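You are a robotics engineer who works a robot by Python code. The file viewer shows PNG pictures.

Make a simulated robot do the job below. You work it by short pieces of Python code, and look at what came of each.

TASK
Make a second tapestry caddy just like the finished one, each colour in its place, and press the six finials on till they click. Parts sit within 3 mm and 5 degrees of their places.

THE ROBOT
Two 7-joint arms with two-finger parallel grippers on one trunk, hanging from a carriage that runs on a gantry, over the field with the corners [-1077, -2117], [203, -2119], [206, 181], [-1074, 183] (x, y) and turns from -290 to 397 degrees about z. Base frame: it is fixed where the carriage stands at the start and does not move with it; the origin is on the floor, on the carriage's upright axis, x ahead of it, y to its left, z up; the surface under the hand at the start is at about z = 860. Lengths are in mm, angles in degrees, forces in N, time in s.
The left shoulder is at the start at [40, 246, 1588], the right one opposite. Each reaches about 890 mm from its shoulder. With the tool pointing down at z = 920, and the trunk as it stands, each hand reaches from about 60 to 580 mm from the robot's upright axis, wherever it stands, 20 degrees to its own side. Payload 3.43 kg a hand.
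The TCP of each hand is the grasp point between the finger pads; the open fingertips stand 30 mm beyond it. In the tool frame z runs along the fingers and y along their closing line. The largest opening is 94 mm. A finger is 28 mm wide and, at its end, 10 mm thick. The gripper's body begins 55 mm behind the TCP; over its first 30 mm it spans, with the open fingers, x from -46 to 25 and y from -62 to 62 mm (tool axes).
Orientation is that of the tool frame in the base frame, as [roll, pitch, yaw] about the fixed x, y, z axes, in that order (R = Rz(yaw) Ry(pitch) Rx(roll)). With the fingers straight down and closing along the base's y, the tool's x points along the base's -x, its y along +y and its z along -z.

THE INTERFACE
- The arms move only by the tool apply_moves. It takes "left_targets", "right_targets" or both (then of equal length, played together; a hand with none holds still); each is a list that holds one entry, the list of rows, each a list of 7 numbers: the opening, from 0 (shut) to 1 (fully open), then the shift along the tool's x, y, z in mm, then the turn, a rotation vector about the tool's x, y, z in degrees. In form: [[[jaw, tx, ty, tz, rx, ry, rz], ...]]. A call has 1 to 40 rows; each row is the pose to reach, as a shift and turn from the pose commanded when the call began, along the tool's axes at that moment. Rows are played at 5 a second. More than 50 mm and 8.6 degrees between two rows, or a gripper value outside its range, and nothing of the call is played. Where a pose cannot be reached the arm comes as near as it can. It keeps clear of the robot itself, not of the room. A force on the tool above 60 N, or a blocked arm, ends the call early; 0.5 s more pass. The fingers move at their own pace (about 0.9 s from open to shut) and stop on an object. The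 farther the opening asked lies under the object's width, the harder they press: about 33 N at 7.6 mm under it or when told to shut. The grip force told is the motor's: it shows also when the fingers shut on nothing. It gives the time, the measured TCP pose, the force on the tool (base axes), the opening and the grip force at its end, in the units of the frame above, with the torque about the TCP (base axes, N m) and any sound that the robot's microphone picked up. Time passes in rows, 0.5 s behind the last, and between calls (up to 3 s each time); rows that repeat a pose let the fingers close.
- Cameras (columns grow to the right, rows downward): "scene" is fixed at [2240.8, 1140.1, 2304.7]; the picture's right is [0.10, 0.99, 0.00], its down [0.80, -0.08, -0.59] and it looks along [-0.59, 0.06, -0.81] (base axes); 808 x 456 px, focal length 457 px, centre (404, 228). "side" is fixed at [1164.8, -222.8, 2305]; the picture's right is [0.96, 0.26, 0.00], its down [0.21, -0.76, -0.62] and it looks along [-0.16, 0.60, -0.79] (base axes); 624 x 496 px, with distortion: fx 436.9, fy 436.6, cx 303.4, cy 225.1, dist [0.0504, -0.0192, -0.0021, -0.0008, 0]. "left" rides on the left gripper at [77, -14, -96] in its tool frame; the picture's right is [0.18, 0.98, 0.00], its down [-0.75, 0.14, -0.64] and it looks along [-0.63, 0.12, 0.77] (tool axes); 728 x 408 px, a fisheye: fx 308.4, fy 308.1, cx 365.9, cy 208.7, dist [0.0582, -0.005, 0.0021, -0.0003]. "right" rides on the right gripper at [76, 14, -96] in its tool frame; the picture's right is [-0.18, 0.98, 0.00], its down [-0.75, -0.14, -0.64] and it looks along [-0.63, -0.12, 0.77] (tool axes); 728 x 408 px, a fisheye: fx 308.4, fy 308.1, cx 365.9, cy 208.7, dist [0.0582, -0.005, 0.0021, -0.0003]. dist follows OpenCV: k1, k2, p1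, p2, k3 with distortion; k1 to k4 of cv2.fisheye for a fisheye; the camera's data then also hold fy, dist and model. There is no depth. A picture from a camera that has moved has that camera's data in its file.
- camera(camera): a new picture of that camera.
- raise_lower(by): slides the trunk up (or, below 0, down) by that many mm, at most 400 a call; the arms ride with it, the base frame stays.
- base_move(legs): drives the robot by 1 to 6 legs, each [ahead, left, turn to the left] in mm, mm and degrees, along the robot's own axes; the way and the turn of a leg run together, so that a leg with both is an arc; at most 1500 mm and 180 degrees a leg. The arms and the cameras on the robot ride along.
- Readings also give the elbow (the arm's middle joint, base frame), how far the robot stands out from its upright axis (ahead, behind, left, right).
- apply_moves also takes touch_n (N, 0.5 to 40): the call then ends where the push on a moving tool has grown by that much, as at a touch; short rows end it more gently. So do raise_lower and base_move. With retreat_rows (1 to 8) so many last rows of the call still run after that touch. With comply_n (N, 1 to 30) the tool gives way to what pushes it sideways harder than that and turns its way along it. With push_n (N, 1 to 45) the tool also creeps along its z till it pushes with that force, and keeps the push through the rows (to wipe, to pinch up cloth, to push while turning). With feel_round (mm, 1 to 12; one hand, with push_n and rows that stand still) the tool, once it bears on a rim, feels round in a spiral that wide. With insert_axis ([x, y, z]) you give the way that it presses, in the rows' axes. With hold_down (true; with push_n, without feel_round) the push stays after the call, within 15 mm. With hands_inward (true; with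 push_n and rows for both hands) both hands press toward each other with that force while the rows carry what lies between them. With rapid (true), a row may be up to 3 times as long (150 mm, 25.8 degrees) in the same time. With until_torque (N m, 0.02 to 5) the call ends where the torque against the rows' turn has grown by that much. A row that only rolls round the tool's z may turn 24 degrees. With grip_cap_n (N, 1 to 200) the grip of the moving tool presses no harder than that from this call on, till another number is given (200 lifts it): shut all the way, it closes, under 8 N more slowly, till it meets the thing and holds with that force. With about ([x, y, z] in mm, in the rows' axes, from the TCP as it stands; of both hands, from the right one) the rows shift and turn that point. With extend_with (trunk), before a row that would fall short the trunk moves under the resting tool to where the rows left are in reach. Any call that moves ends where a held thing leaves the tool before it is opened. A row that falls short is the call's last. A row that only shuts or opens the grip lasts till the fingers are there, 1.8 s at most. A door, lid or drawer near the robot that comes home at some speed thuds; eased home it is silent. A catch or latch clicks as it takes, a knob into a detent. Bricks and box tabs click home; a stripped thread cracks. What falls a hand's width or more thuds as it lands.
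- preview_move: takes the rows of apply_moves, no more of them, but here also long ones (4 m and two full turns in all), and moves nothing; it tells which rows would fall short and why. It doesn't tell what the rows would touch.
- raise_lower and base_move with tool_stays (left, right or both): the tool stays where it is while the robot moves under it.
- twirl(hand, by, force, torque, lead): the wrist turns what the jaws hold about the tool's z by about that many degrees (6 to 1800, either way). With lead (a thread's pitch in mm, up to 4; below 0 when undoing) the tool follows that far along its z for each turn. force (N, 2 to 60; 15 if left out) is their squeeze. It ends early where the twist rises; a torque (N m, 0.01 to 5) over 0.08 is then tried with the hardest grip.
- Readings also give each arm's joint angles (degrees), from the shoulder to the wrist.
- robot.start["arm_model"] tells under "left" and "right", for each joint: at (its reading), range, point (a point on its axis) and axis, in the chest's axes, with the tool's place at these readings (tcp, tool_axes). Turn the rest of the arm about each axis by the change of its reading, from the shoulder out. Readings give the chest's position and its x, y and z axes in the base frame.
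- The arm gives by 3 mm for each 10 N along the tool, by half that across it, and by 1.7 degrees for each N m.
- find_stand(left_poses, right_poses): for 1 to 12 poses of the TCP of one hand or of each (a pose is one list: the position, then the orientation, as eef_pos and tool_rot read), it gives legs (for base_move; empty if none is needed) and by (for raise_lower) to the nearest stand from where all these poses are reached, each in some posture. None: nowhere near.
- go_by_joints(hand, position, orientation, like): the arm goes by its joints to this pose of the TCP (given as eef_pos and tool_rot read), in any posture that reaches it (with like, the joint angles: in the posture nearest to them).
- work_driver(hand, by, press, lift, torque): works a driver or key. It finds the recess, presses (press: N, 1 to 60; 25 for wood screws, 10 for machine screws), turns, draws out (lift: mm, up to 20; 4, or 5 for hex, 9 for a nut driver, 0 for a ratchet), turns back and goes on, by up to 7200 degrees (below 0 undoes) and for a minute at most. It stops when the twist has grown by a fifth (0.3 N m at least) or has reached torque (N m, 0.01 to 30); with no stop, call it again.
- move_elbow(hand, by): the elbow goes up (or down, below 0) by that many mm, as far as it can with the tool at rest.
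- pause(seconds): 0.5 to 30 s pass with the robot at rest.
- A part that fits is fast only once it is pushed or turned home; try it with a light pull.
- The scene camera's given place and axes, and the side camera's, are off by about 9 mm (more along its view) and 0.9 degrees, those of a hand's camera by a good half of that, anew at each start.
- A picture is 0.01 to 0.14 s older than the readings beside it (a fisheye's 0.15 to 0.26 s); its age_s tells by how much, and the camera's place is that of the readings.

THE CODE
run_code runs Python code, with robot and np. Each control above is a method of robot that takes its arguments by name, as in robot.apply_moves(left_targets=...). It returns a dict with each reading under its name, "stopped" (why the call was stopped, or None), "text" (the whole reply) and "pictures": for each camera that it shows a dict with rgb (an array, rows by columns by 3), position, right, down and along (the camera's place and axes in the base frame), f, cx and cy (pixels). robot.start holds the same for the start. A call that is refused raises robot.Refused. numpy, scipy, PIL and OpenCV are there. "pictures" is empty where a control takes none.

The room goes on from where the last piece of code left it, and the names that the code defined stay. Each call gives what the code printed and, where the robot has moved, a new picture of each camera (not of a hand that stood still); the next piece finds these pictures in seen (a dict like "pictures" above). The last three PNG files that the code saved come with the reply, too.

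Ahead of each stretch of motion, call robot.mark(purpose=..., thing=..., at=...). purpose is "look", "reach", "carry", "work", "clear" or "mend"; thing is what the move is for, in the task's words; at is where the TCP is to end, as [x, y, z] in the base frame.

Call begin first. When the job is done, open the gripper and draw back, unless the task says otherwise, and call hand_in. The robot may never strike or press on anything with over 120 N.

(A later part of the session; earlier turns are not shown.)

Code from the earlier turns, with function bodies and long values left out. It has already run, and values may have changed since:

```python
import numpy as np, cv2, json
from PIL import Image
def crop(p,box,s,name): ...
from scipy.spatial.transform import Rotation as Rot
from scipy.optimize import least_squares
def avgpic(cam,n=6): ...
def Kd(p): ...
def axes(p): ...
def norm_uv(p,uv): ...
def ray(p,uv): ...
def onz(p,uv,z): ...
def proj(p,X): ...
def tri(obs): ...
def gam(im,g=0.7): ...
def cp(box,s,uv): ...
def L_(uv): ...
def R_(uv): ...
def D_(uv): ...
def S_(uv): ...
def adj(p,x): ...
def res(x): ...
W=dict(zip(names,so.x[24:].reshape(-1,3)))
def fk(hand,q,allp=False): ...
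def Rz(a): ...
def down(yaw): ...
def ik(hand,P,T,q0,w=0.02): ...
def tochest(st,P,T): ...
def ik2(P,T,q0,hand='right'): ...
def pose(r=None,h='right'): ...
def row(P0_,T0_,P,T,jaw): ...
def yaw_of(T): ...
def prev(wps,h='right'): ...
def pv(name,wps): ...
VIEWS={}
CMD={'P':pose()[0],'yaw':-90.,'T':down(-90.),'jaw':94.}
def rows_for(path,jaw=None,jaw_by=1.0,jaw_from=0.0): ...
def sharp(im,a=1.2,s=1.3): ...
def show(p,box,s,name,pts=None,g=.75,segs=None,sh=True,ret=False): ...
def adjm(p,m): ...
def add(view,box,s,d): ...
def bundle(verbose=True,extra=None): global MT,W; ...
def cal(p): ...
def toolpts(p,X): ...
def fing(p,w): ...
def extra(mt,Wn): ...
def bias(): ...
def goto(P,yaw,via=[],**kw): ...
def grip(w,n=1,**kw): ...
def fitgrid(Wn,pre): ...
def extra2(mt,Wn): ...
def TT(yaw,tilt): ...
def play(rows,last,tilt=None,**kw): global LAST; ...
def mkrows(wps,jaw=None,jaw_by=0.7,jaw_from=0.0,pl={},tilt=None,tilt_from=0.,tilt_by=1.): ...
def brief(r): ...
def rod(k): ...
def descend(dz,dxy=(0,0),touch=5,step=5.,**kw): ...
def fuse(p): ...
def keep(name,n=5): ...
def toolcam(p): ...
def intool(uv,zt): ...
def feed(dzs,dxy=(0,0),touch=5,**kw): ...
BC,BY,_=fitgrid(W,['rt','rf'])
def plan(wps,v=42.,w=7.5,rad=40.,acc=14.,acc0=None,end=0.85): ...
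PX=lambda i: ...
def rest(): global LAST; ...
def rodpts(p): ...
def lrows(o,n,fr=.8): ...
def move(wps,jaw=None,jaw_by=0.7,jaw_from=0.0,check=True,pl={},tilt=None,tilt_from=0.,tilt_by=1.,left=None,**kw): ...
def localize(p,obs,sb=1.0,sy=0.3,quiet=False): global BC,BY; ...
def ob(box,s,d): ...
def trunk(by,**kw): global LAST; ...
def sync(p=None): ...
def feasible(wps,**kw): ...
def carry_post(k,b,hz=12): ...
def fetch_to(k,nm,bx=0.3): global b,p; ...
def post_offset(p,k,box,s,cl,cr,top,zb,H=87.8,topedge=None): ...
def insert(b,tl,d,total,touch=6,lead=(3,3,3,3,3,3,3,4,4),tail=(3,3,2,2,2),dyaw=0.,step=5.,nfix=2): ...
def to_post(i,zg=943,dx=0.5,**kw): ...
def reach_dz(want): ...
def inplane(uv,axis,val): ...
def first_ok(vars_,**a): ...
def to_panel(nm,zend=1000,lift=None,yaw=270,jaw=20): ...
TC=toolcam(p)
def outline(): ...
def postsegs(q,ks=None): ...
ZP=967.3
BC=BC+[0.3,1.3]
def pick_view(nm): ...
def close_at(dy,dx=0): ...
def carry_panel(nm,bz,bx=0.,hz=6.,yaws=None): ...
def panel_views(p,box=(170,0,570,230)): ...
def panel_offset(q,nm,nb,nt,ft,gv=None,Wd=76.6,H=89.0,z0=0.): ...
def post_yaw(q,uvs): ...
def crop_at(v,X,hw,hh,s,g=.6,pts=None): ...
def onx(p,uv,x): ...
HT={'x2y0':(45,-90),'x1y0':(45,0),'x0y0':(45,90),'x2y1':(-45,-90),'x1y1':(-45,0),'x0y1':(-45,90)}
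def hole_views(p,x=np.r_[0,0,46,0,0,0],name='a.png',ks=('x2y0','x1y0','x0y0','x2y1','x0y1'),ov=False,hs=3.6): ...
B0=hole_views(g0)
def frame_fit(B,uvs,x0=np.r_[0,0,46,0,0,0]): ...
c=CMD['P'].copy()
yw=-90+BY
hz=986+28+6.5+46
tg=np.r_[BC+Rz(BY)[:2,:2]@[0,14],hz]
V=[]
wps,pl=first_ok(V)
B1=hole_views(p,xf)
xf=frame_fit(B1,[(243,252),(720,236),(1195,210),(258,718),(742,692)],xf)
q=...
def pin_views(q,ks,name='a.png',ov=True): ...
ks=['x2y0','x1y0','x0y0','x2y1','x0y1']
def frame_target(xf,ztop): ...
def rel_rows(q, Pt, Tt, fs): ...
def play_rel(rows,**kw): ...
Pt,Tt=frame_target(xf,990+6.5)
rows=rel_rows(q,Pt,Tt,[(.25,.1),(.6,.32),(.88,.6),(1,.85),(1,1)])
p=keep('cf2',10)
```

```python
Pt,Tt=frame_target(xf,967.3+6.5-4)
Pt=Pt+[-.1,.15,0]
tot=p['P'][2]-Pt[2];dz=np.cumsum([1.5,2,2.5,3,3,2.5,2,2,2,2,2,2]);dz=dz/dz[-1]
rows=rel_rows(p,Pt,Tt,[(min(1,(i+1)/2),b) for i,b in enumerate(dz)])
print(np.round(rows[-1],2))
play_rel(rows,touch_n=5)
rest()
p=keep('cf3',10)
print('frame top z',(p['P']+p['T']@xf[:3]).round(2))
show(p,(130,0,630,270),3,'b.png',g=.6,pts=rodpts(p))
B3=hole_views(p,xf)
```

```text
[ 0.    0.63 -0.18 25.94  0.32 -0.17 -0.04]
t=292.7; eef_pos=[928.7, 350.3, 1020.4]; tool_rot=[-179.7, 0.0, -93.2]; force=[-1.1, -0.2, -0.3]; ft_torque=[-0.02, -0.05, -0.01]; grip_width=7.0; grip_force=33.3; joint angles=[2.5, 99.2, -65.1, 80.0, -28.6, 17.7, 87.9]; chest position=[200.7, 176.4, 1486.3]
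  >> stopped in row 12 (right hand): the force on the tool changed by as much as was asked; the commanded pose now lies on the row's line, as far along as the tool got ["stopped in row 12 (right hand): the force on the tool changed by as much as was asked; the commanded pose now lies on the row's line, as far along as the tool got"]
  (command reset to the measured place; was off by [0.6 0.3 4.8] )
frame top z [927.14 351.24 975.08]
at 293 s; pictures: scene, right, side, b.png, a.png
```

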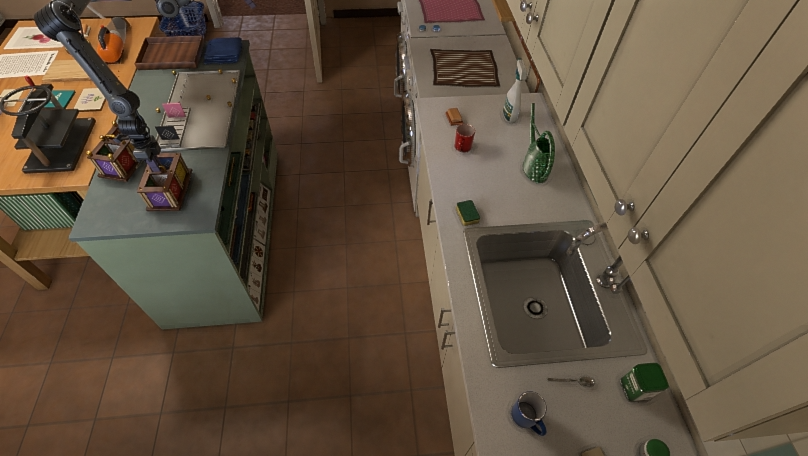

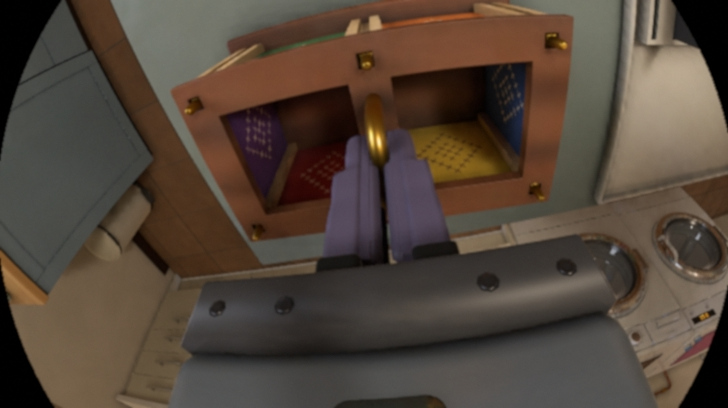

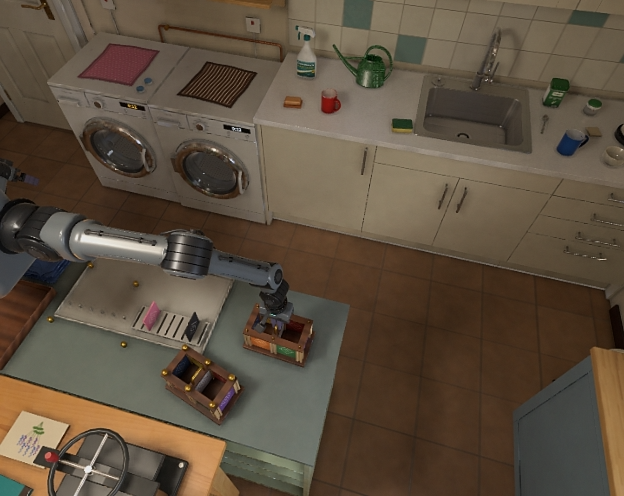

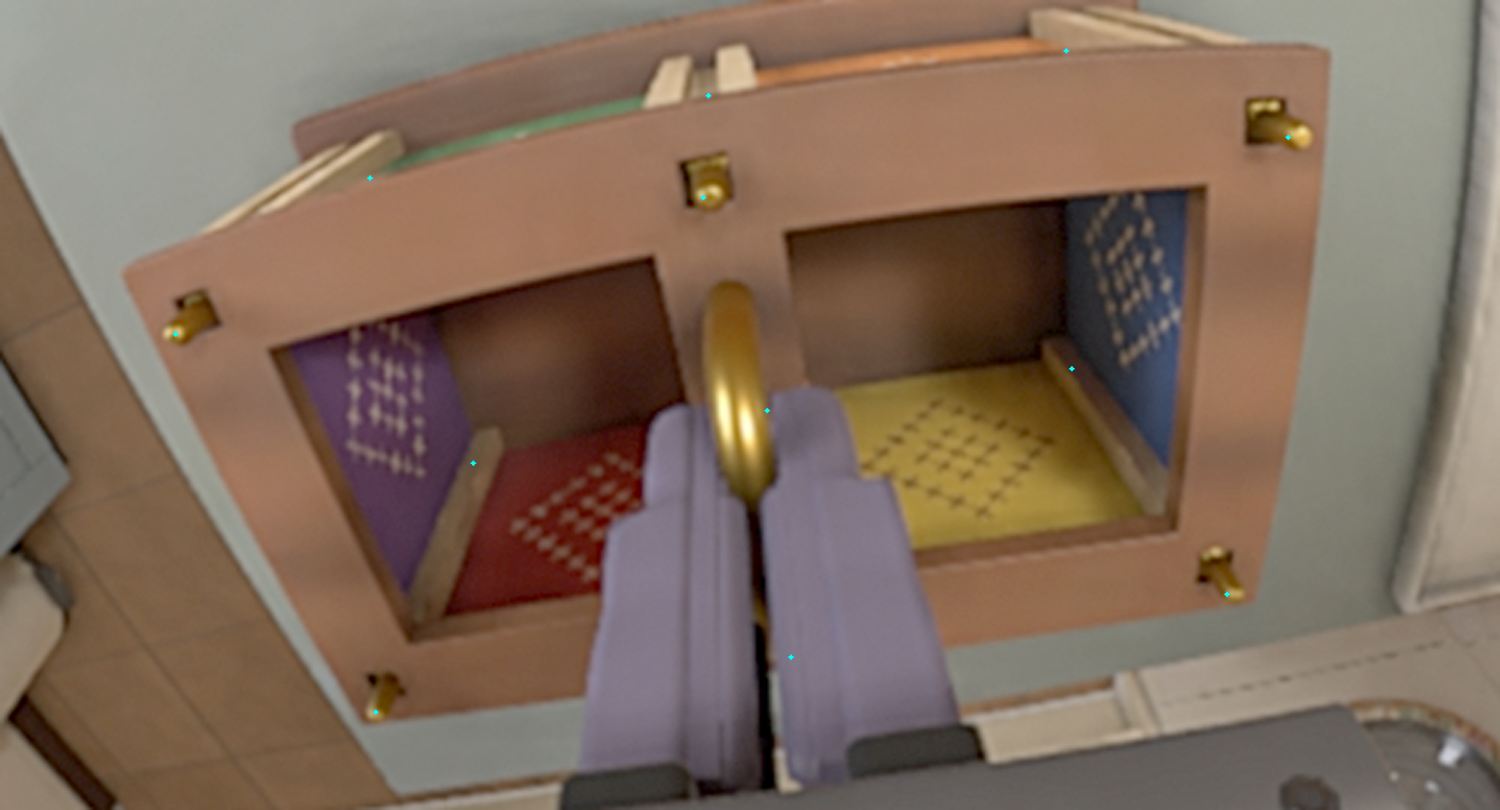

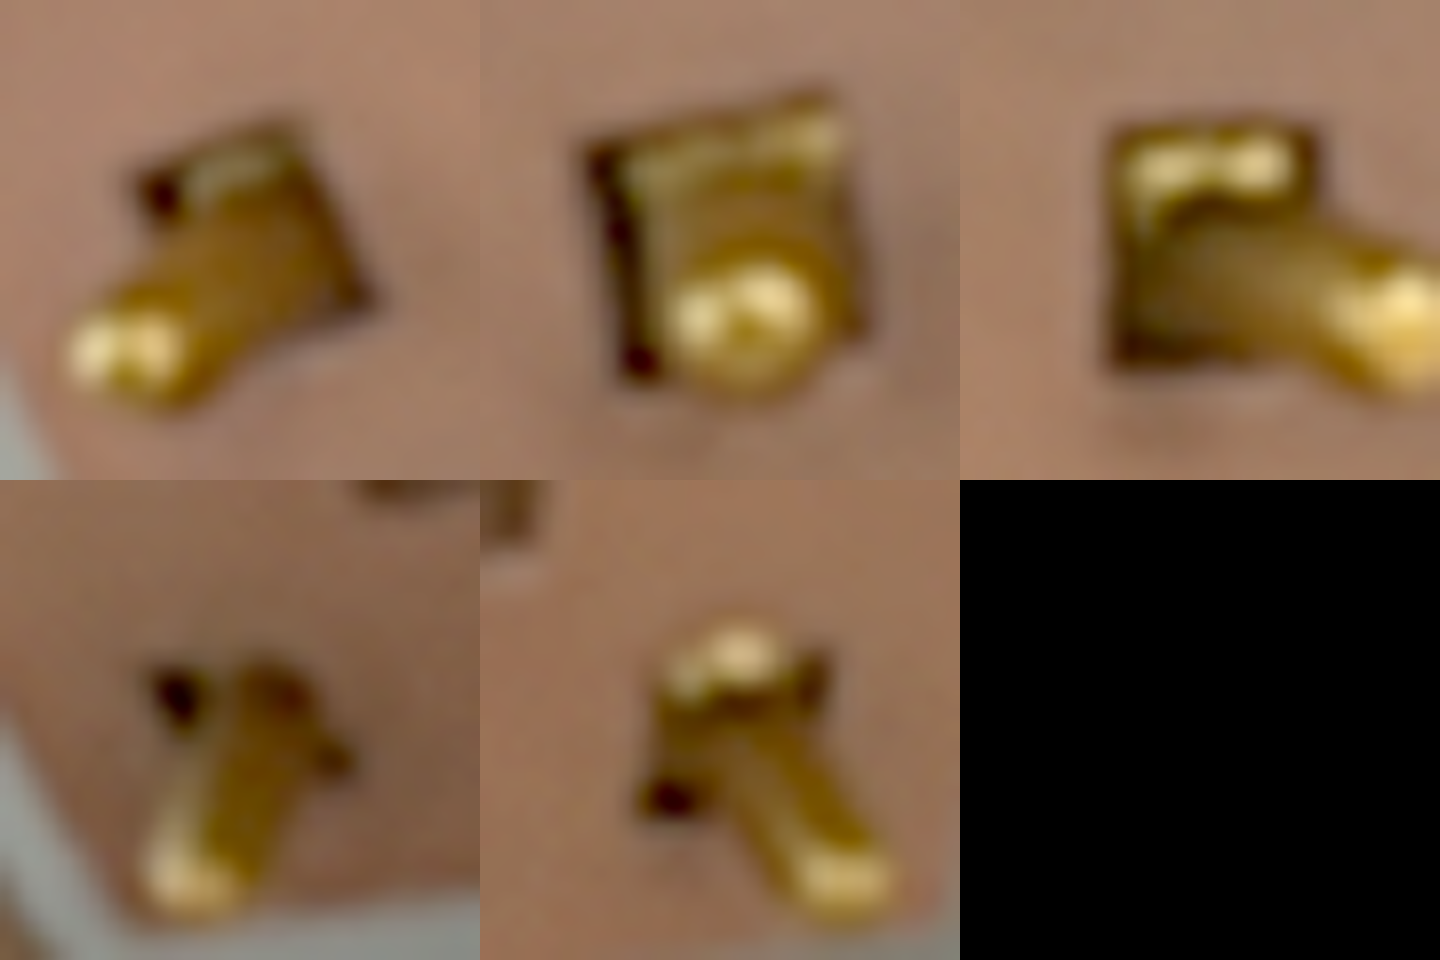

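```python
for f in ['fA','fB','fC','fD','fE','fF']:
    L=[]
    for k,v in VIEWS.items():
        q=cal(v);c=(W[f]-q['position'])@axes(q).T;uv=proj(q,W[f])[0]
        if c[2]>0 and 15<uv[0]<715 and 8<uv[1]<400 and not(uv[1]>245 and 190<uv[0]<610) and np.hypot(uv[0]-366,uv[1]-208)<365: L.append((int(np.linalg.norm(c)),k,uv.round().astype(int).tolist()))
    print(f,sorted(L)[:12])
```

```text
fA [(223, 'g1o', [638, 11]), (231, 'g0o', [629, 76]), (391, 'oorange', [660, 224]), (412, 'opurple', [679, 223]), (457, 'oyellow', [710, 211])]
fB [(287, 'g2o', [700, 71]), (299, 'g1o', [684, 126]), (315, 'g0o', [669, 169]), (443, 'oyellow', [640, 267]), (463, 'oblue', [657, 264]), (483, 'owhite', [671, 258]), (506, 'ored', [685, 254]), (550, 'gg', [712, 247]), (550, 'ggo', [712, 247]), (569, 'hg', [693, 224])]
fC [(240, 'oframe', [587, 222]), (310, 'g5', [673, 129]), (310, 'g5o', [674, 128]), (318, 'g4', [667, 179]), (318, 'g4o', [667, 179]), (340, 'g3o', [651, 216]), (354, 'h5', [619, 96]), (366, 'g2o', [635, 246]), (396, 'g1o', [620, 272]), (426, 'gg', [621, 277]), (426, 'ggo', [621, 277]), (494, 'drive', [192, 10])]
fD [(222, 'g5', [584, 59]), (222, 'g5o', [585, 58]), (224, 'g4', [585, 126]), (224, 'g4o', [585, 126]), (233, 'oframe', [692, 74]), (244, 'g3o', [574, 179]), (268, 'oorange', [490, 238]), (270, 'g2o', [561, 220]), (276, 'opurple', [524, 237]), (282, 'h5', [529, 39]), (303, 'oyellow', [584, 222]), (320, 'oblue', [610, 219])]
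fE [(182, 'g1o', [225, 37]), (188, 'g0o', [252, 102])]
fF [(239, 'g5', [276, 195]), (239, 'g5o', [277, 195]), (254, 'g4', [290, 245]), (254, 'g4o', [290, 245]), (300, 'h5', [292, 153])]
at 293 s; pictures: none, as the robot has not moved
```

```python
SEL=[('fC','oframe'),('fD','oframe'),('fD','g5'),('fD','g4'),('fF','g5'),('fF','h5'),('fE','g1o'),('fE','g0o'),('fA','g0o'),('fA','g1o'),('fB','g0o'),('fB','g1o')]
ims=[];FB=[]
for f,k in SEL:
    im,bx=crop_at(VIEWS[k],W[f],28,28,8,pts=[W[f]]);ims.append(im);FB.append(bx)
Image.fromarray(np.vstack([np.hstack(ims[i:i+4]) for i in (0,4,8)])).save('a.png')
```

```text
at 293 s; pictures: a.png
```

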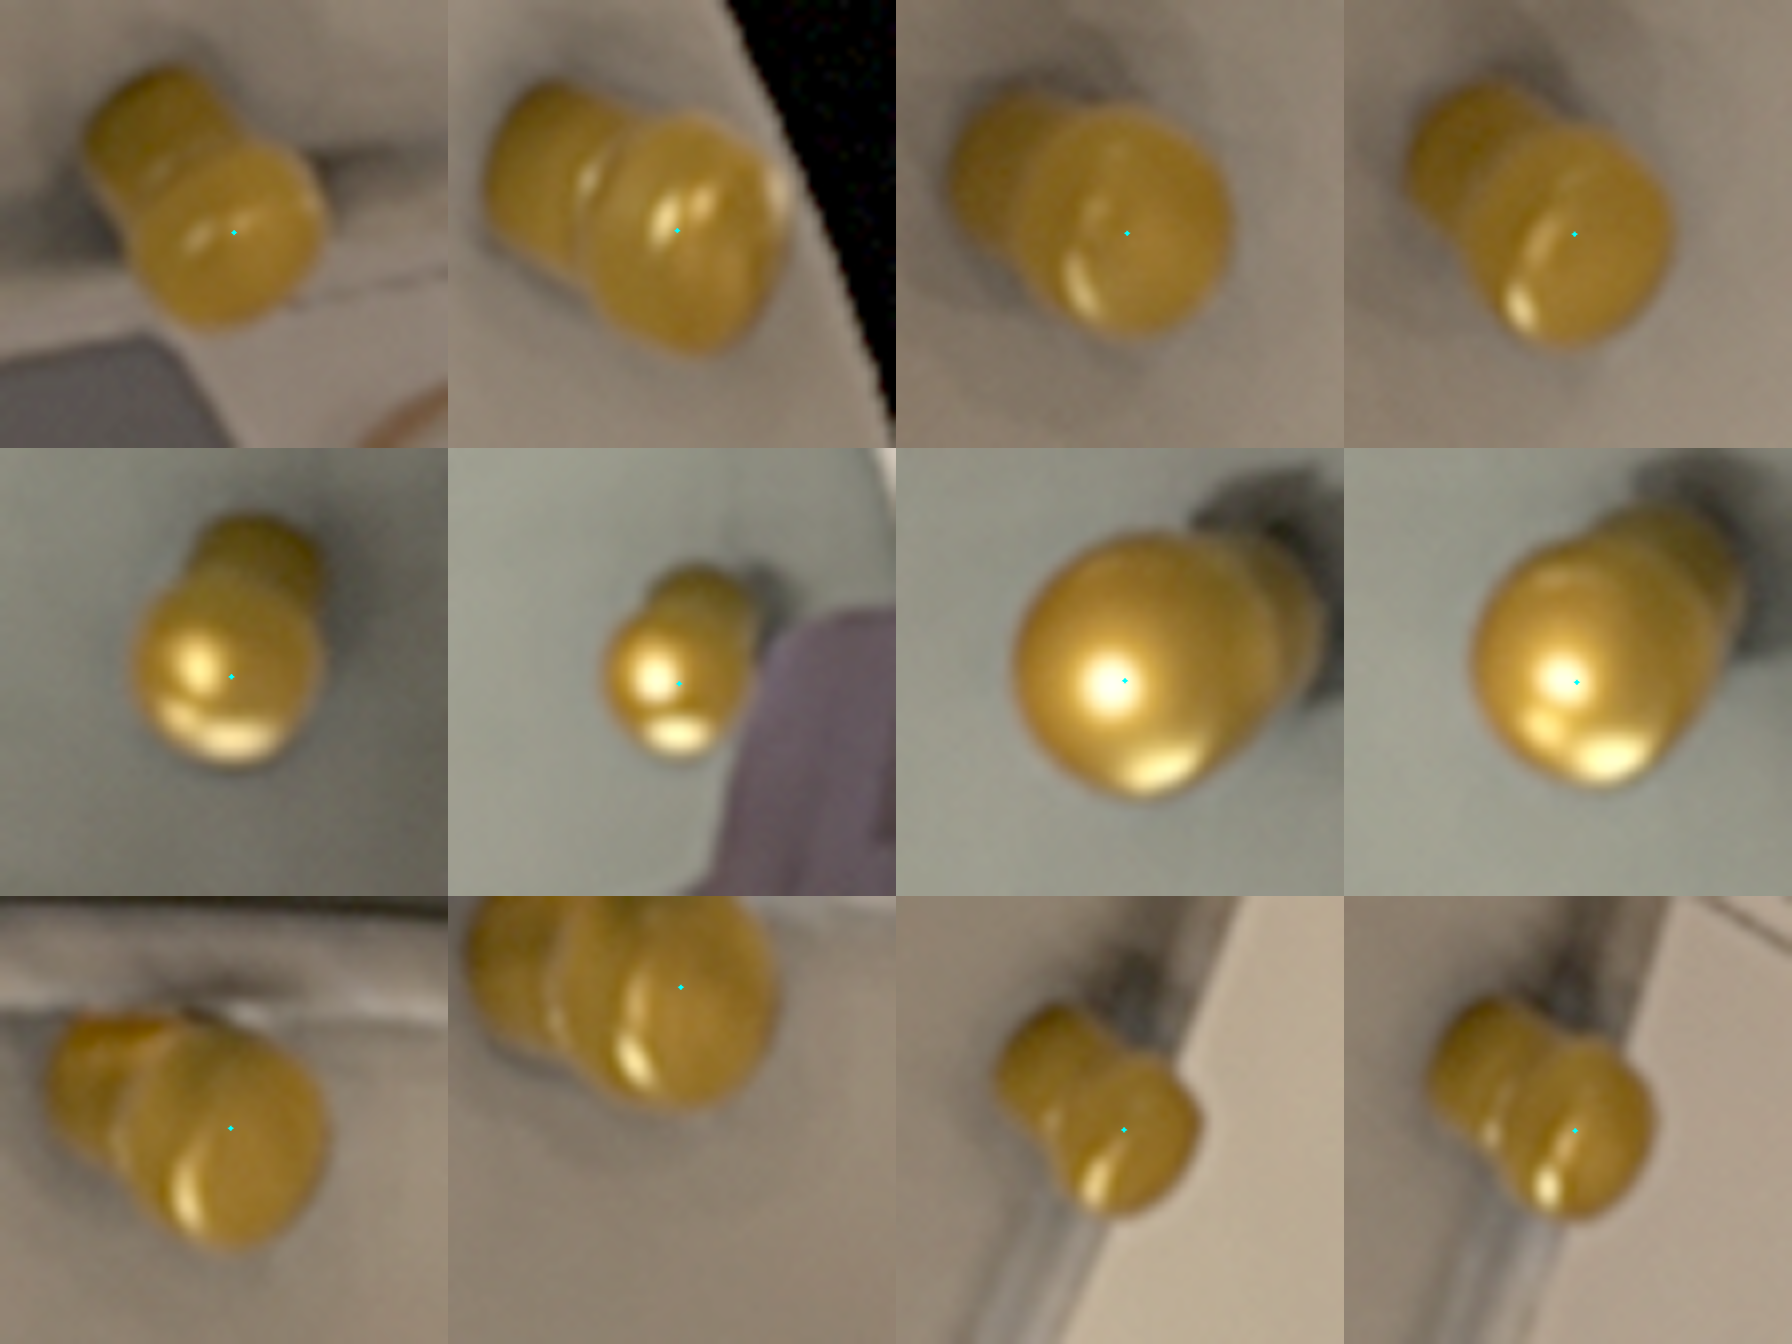

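```python
from skimage import measure as _m
print('skimage ok')
```

```text
Traceback (most recent call last):
  File "code97", line 1, in <module>
    from skimage import measure as _m
ModuleNotFoundError: No module named 'skimage'
at 293 s; pictures: none, as the robot has not moved
```

```python
from scipy.spatial import ConvexHull
def brass_contour(v,uv,hw=32,up=4):
    x0=int(np.clip(uv[0]-hw,0,728-2*hw));y0=int(np.clip(uv[1]-hw,0,408-2*hw))
    c=cv2.resize(v['rgb'][y0:y0+2*hw,x0:x0+2*hw],None,fx=up,fy=up,interpolation=cv2.INTER_CUBIC).astype(float)+1
    s=(c[...,0]-c[...,2])/(c[...,0]+c[...,2]);s=cv2.GaussianBlur(s,(0,0),2)
    m=(s>0.40).astype(np.uint8)
    cs_,_=cv2.findContours(m,cv2.RETR_EXTERNAL,cv2.CHAIN_APPROX_NONE);k=max(cs_,key=cv2.contourArea)[:,0,:].astype(float)
    ok=(k.min(1)>2)&(k.max(1)<2*hw*up-3)
    return (k[ok][::4]+.5)/up-.5+[x0,y0]
def prof(g):
    rn,h1,rh,h2,h3,h4,rt=g
    return np.array([(rn,0),(rn,h1),(rh,h2),(rh,h3),(rt,h4-.35*(h4-h3)),(0.01,h4)])
def sil_dist(q,uvs,base,pr,ax=np.array([0,0,1.])):
    # signed distance (mm) of each pixel's ray from the solid of revolution
    d=ray(q,uvs);o=q['position']-base
    zz=np.linspace(0,pr[-1,1],60);rr=np.interp(zz,pr[:,1]+np.arange(len(pr))*1e-6,pr[:,0])
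    t=(zz[None,:]-o@ax)/(d@ax)[:,None];P=o+d[:,None,:]*t[...,None]-zz[None,:,None]*ax
    return ((np.linalg.norm(P,axis=2)-rr).min(1))*np.sqrt(np.abs(d@ax))
SEL2=[('fC','oframe'),('fD','oframe'),('fD','g5'),('fD','g4'),('fD','g3o'),('fD','h5'),('fC','g5'),('fC','g4'),('fA','g0o'),('fA','g1o'),('fB','g0o'),('fB','g1o'),('fB','g2o'),('fF','g5'),('fF','g4'),('fE','g1o'),('fE','g0o')]
CT=[(f,cal(VIEWS[k]),brass_contour(VIEWS[k],proj(cal(VIEWS[k]),W[f])[0])) for f,k in SEL2]
names=['fA','fB','fC','fD','fE','fF']
def res(x):
    pr=prof(x[:7]);r=[]
    for i,(f,q,uv) in enumerate(CT):
        j=names.index(f);base=np.r_[x[9+2*j:11+2*j]+x[21+2*i:23+2*i],x[7] if j<4 else x[8]]
        r.append(sil_dist(q,uv,base,pr)/.3)
    return np.concatenate(r+[x[21:]/.6*4])
x0=np.r_[7,12,9,15,20,24,6,862,857,np.concatenate([W[f][:2] for f in names]),np.zeros(2*len(CT))]
s=least_squares(res,x0,loss='soft_l1',diff_step=None,max_nfev=60);x=s.x
print(x[:9].round(2));print({f:x[9+2*j:11+2*j].round(1) for j,f in enumerate(names)});print(x[21:].round(1))
FP=prof(x[:7]);FXY={f:x[9+2*j:11+2*j] for j,f in enumerate(names)}
def rings(base,pr,ax=None):
    a=np.linspace(0,2*np.pi,33);return [base+np.c_[r*np.cos(a),r*np.sin(a),np.full(33,z)] for r,z in pr]
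ims=[]
for i,(f,q,uv) in enumerate(CT[:16]):
    j=names.index(f);base=np.r_[x[9+2*j:11+2*j]+x[21+2*i:23+2*i],x[7] if j<4 else x[8]]
    u=uv.mean(0);bx=(int(np.clip(u[0]-28,0,672)),int(np.clip(u[1]-28,0,352)));bx=bx+(bx[0]+56,bx[1]+56)
    ims.append(show(q,bx,7,'',g=.6,ret=True,segs=[proj(q,r) for r in rings(base,FP)]))
Image.fromarray(np.vstack([np.hstack(ims[i:i+4]) for i in (0,4,8,12)])).save('a.png')
```

```text
[  7.16  10.85   8.61  11.6   16.75  19.59   8.1  864.51 852.81]
{'fA': array([146.8, 447.2]), 'fB': array([226.6, 522.5]), 'fC': array([406.2, 525.6]), 'fD': array([349.3, 419.3]), 'fE': array([134.6, 214.1]), 'fF': array([427.2, 196.9])}
[ 0.3  0.7  0.1  1.2 -0.3 -0.   0.5 -0.1 -2.8 -2.7  0.1  0.5 -0.9 -0.2
  0.  -0.   0.3  0.4 -0.3 -0.7  0.7  0.6 -0.  -0.  -0.6 -0.7 -0.2  0.1
  1.2 -0.2 -0.4 -0.1  0.6  0.1]
at 293 s; pictures: a.png
```

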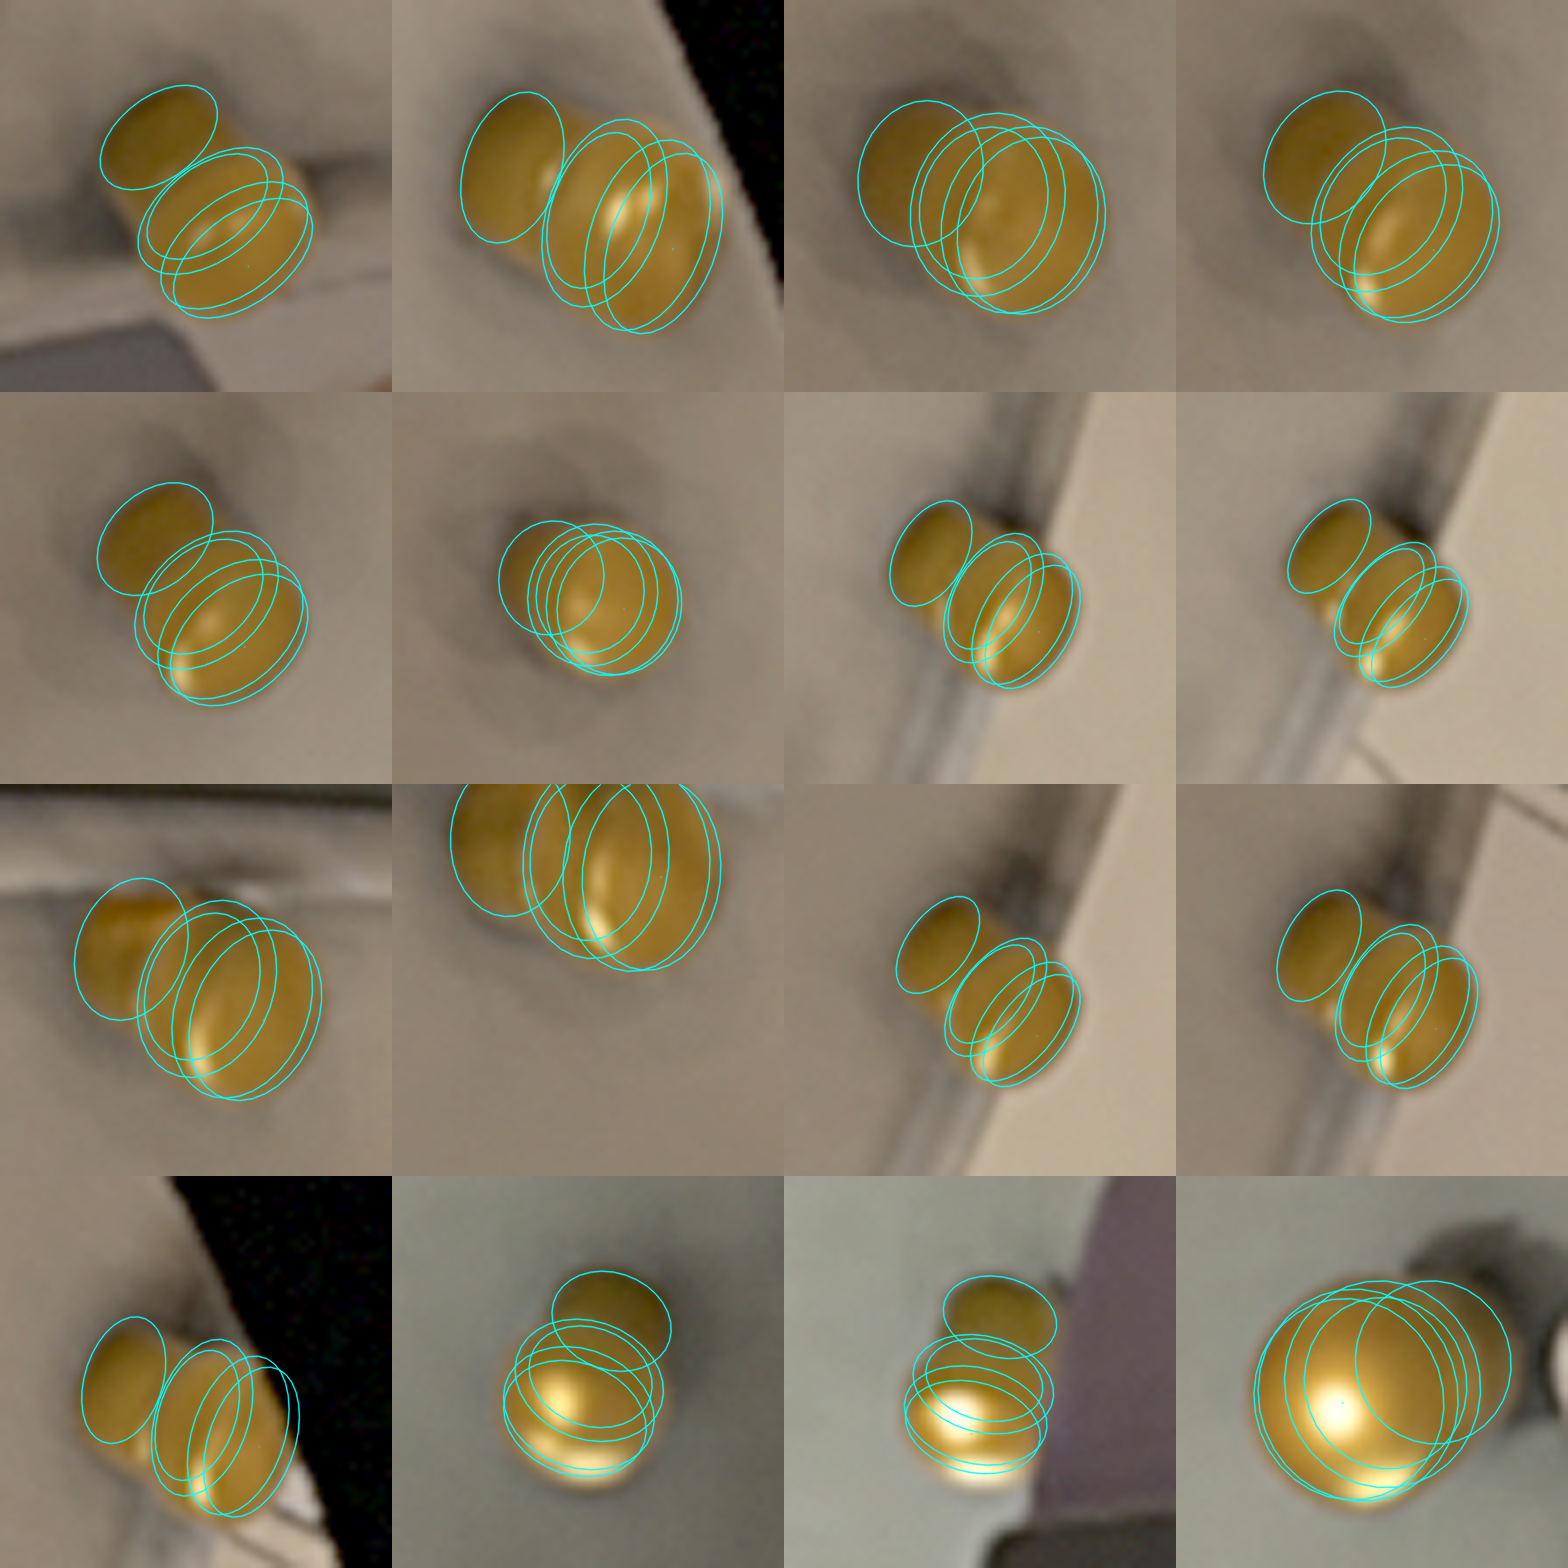

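```python
def lines_y(q,xs,yz): return [proj(q,[(x,y,z) for x in np.linspace(*xs,20)]) for y,z in yz]
def lines_x(q,ys,xz): return [proj(q,[(x,y,z) for y in np.linspace(*ys,20)]) for x,z in xz]
a=show(VIEWS['oframe'],(150,170,650,290),3,'',g=.6,ret=True)
b=show(VIEWS['g0o'],(478,0,728,260),3,'',g=.6,ret=True);c=show(VIEWS['g5'],(478,0,728,260),3,'',g=.6,ret=True)
Image.fromarray(np.vstack([a,np.hstack([b,c])])).save('a.png')
show(VIEWS['g0o'],(150,0,700,260),3,'b.png',g=.6)
```

```text
at 293 s; pictures: a.png, b.png
```

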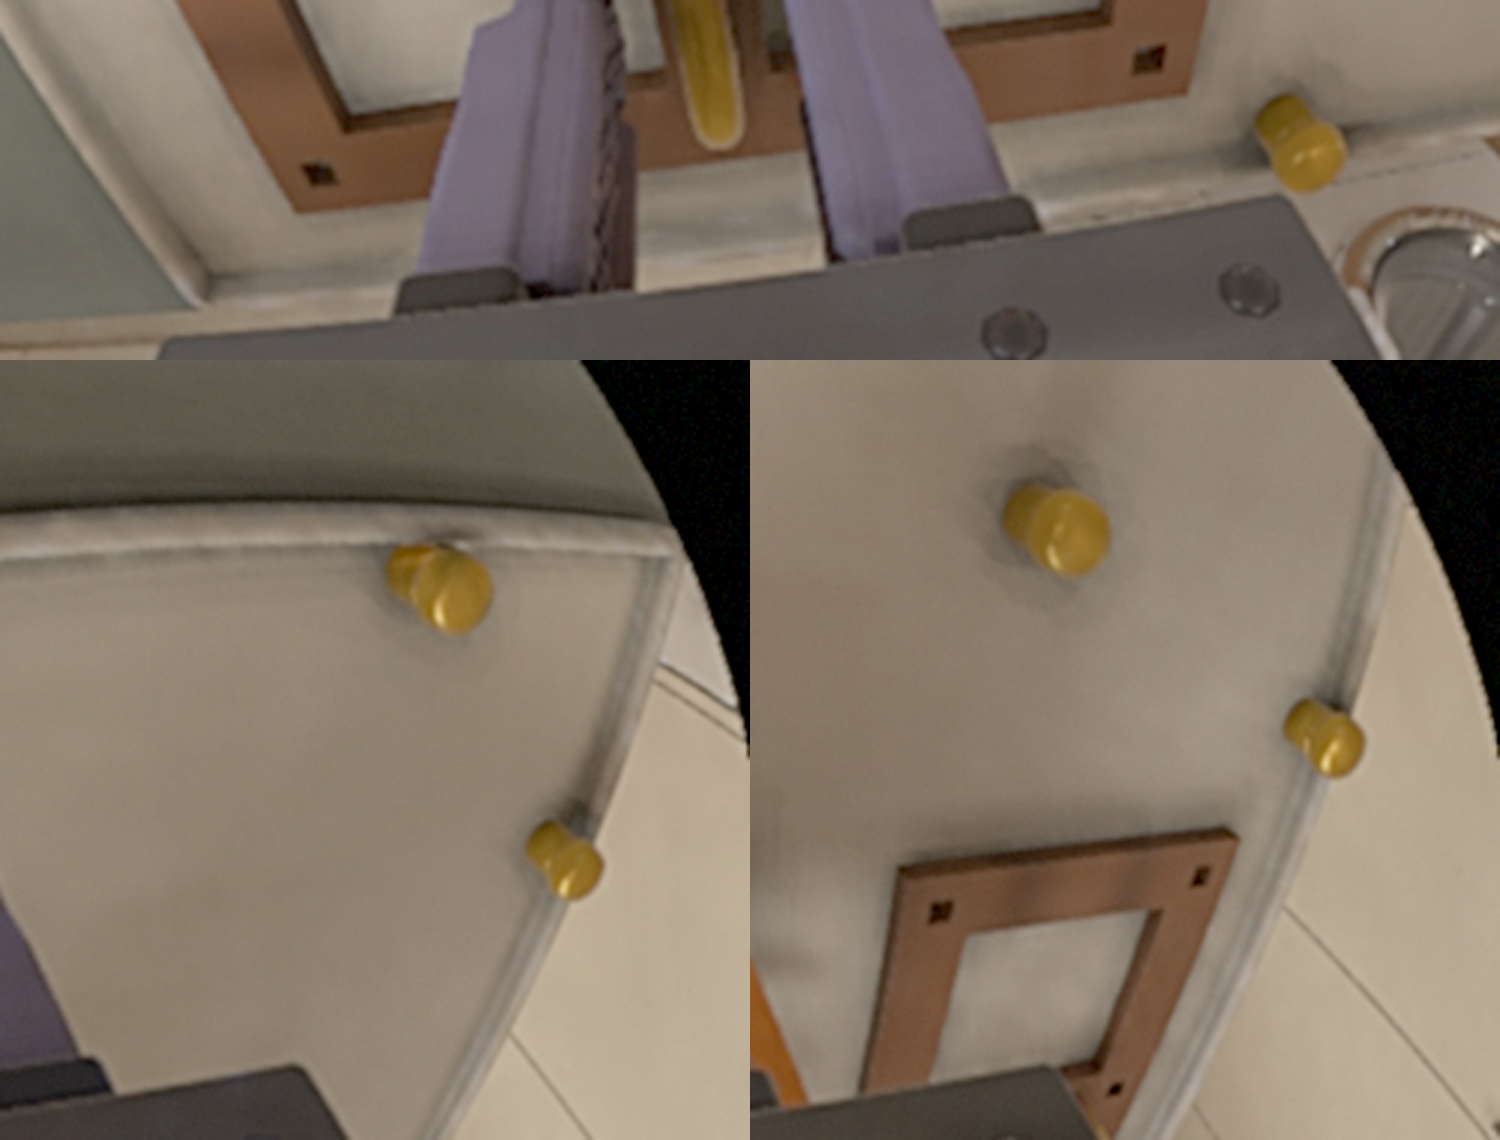

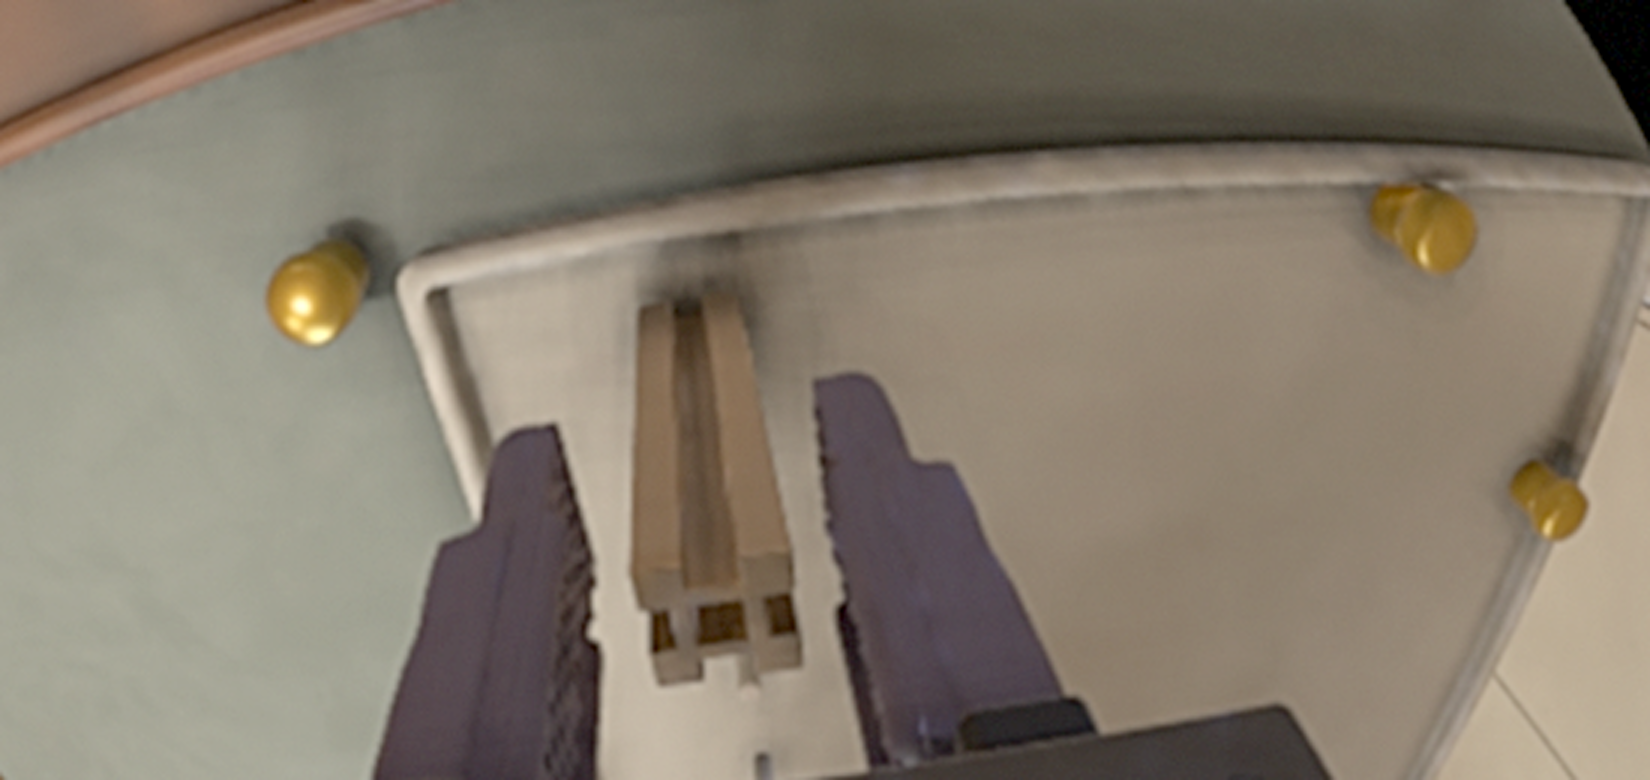

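```python
q=cal(VIEWS['oframe']);o=(150,170)
f0=onz(q,[cp(o,3,(212,275))],864.3)[0];print('inner corner at floor',f0.round(1))
def ony(p,uv,y):
    d=ray(p,uv);return p['position']+d*((y-p['position'][1])/d[:,1])[:,None]
print('inner top corner',ony(q,[cp(o,3,(205,293))],f0[1]).round(1),'outer',ony(q,[cp(o,3,(196,307))],f0[1]+4).round(1))
print('rim foot near fC',onz(q,[cp(o,3,(1200,152)),cp(o,3,(730,222))],864.3).round(1))
q=cal(VIEWS['g0o']);o=(150,0)
for z in (868,870,872,874):
    print(z,onz(q,[cp(o,3,u) for u in [(425,292),(1330,187),(1625,198),(397,280),(1330,160)]],z)[:,:2].round(1).tolist())
q=cal(VIEWS['g1o']);show(q,(150,0,700,260),3,'b.png',g=.6)
# table finials again, with the table at 859
for f in ('fE','fF'):
    for ff,qq,uv in CT:
        if ff==f:
            s=least_squares(lambda y:sil_dist(qq,uv,np.r_[y,859.],FP)/.3,FXY[f],loss='soft_l1');print(f,s.x.round(1))
```

```text
inner corner at floor [684.4 532.6 864.3]
inner top corner [[684.3 532.6 870.7]] outer [[689.3 536.6 871.8]]
rim foot near fC [[427.3 534.4 864.3]
 [545.  534.4 864.3]]
868 [[139.9, 237.4], [140.9, 425.7], [141.3, 524.6], [136.1, 232.6], [135.0, 424.9]]
870 [[139.3, 238.0], [140.3, 424.2], [140.7, 521.9], [135.6, 233.3], [134.5, 423.3]]
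872 [[138.7, 238.6], [139.7, 422.6], [140.1, 519.2], [135.0, 234.0], [133.9, 421.8]]
874 [[138.1, 239.3], [139.1, 421.1], [139.5, 516.5], [134.5, 234.7], [133.4, 420.3]]
fE [134.  216.9]
fE [133.6 217. ]
fF [422.9 200.1]
fF [422.5 199.9]
at 293 s; pictures: b.png
```

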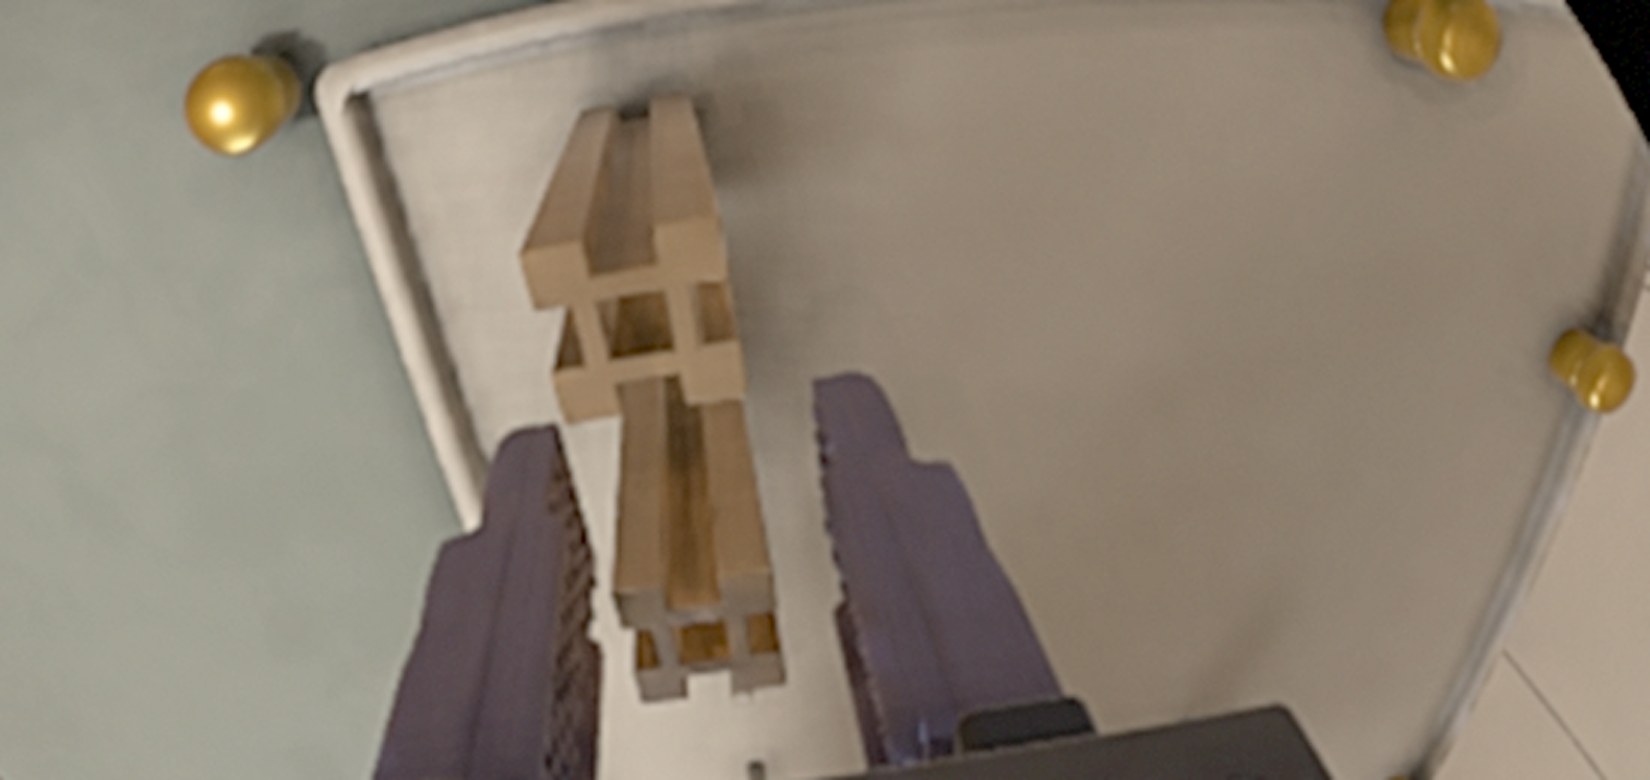

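```python
FXY.update(fA=np.array([146.6,447.3]),fB=np.array([227.,523.]),fD=np.array([349.6,420.]),fE=np.array([134.,216.5]),fF=np.array([423.6,200.]))
FZ=dict(fA=864.3,fB=864.3,fC=864.3,fD=864.3,fE=859.,fF=859.)
def to_fin(f,yaw,lift=1062,h=7.,jaw=30,dxy=(0,0),yvs=(420,460,380,500),dry=False):
    x,y=FXY[f]+dxy;z=FZ[f]+h+30;c=CMD['P'].copy();y0=CMD['yaw'];V=[]
    for yv in yvs:
        for fr in (.5,.75,.25):
            xm=c[0]*.5+x*.5;u=np.array([x-xm,y-yv]);u=u/np.linalg.norm(u)
            w=[(c[0],c[1],lift,y0),(xm,yv,1040,y0+(yaw-y0)*fr),(x-35*u[0],y-35*u[1],985,y0+(yaw-y0)*min(1,fr+.5)),(x,y,z+48,yaw),(x,y,z,yaw)]
            V.append((w,dict(v=46,rad=[22,70,30,16],acc=9,acc0=14)))
    a=dict(jaw=jaw,tilt=[0,0,0],tilt_from=.15,tilt_by=.6,jaw_from=.2)
    wps,pl=first_ok(V,**a)
    if dry: return
    robot.mark(purpose="reach",thing="finial",at=[float(x),float(y),float(z)])
    return move(wps,pl=pl,**a)
sync(p)
robot.mark(purpose="clear",thing="top frame",at=[928,351,1062])
grip(26)
to_fin('fD',-90)
rest()
g0=keep('oD',8)
def fin_view(g,base,box=(320,70,440,200),s=8,name='a.png'):
    q=cal(g);a=show(q,box,s,'',g=.6,ret=True);b=show(q,box,s,'',g=.6,ret=True,segs=[proj(q,r) for r in rings(base,FP)])
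    Image.fromarray(np.hstack([a,b])).save(name)
fin_view(g0,np.r_[FXY['fD'],FZ['fD']])
```

```text
t=293.9; eef_pos=[928.7, 350.5, 1020.4]; tool_rot=[-179.7, 0.0, -93.2]; force=[0.4, -0.4, 0.8]; ft_torque=[0.0, 0.02, 0.01]; grip_width=25.8; grip_force=0.1; joint angles=[2.5, 99.2, -65.1, 79.9, -28.6, 17.7, 87.9]; chest position=[200.8, 176.4, 1486.3]
  meas-cmd [ 1.4 -0.2 -0.6]
variant 0 [[927.0, 351.0, 1062.0, -93.0], [638.0, 420.0, 1040.0, -92.0], [385.0, 420.0, 985.0, -90.0], [350.0, 420.0, 949.0, -90.0], [350.0, 420.0, 901.0, -90.0]]
t=298.2; eef_pos=[350.2, 422.6, 903.4]; tool_rot=[179.7, 0.0, -90.4]; force=[-0.9, -1.0, 0.6]; ft_torque=[-0.01, -0.02, -0.01]; grip_width=29.8; grip_force=0.2; joint angles=[30.9, 39.0, -82.3, 105.5, -64.6, -50.1, 141.5]; chest position=[200.1, 175.6, 1484.4]
  meas-cmd [0.6 2.6 2.1]
at 299 s; pictures: scene, right, side, a.png
```

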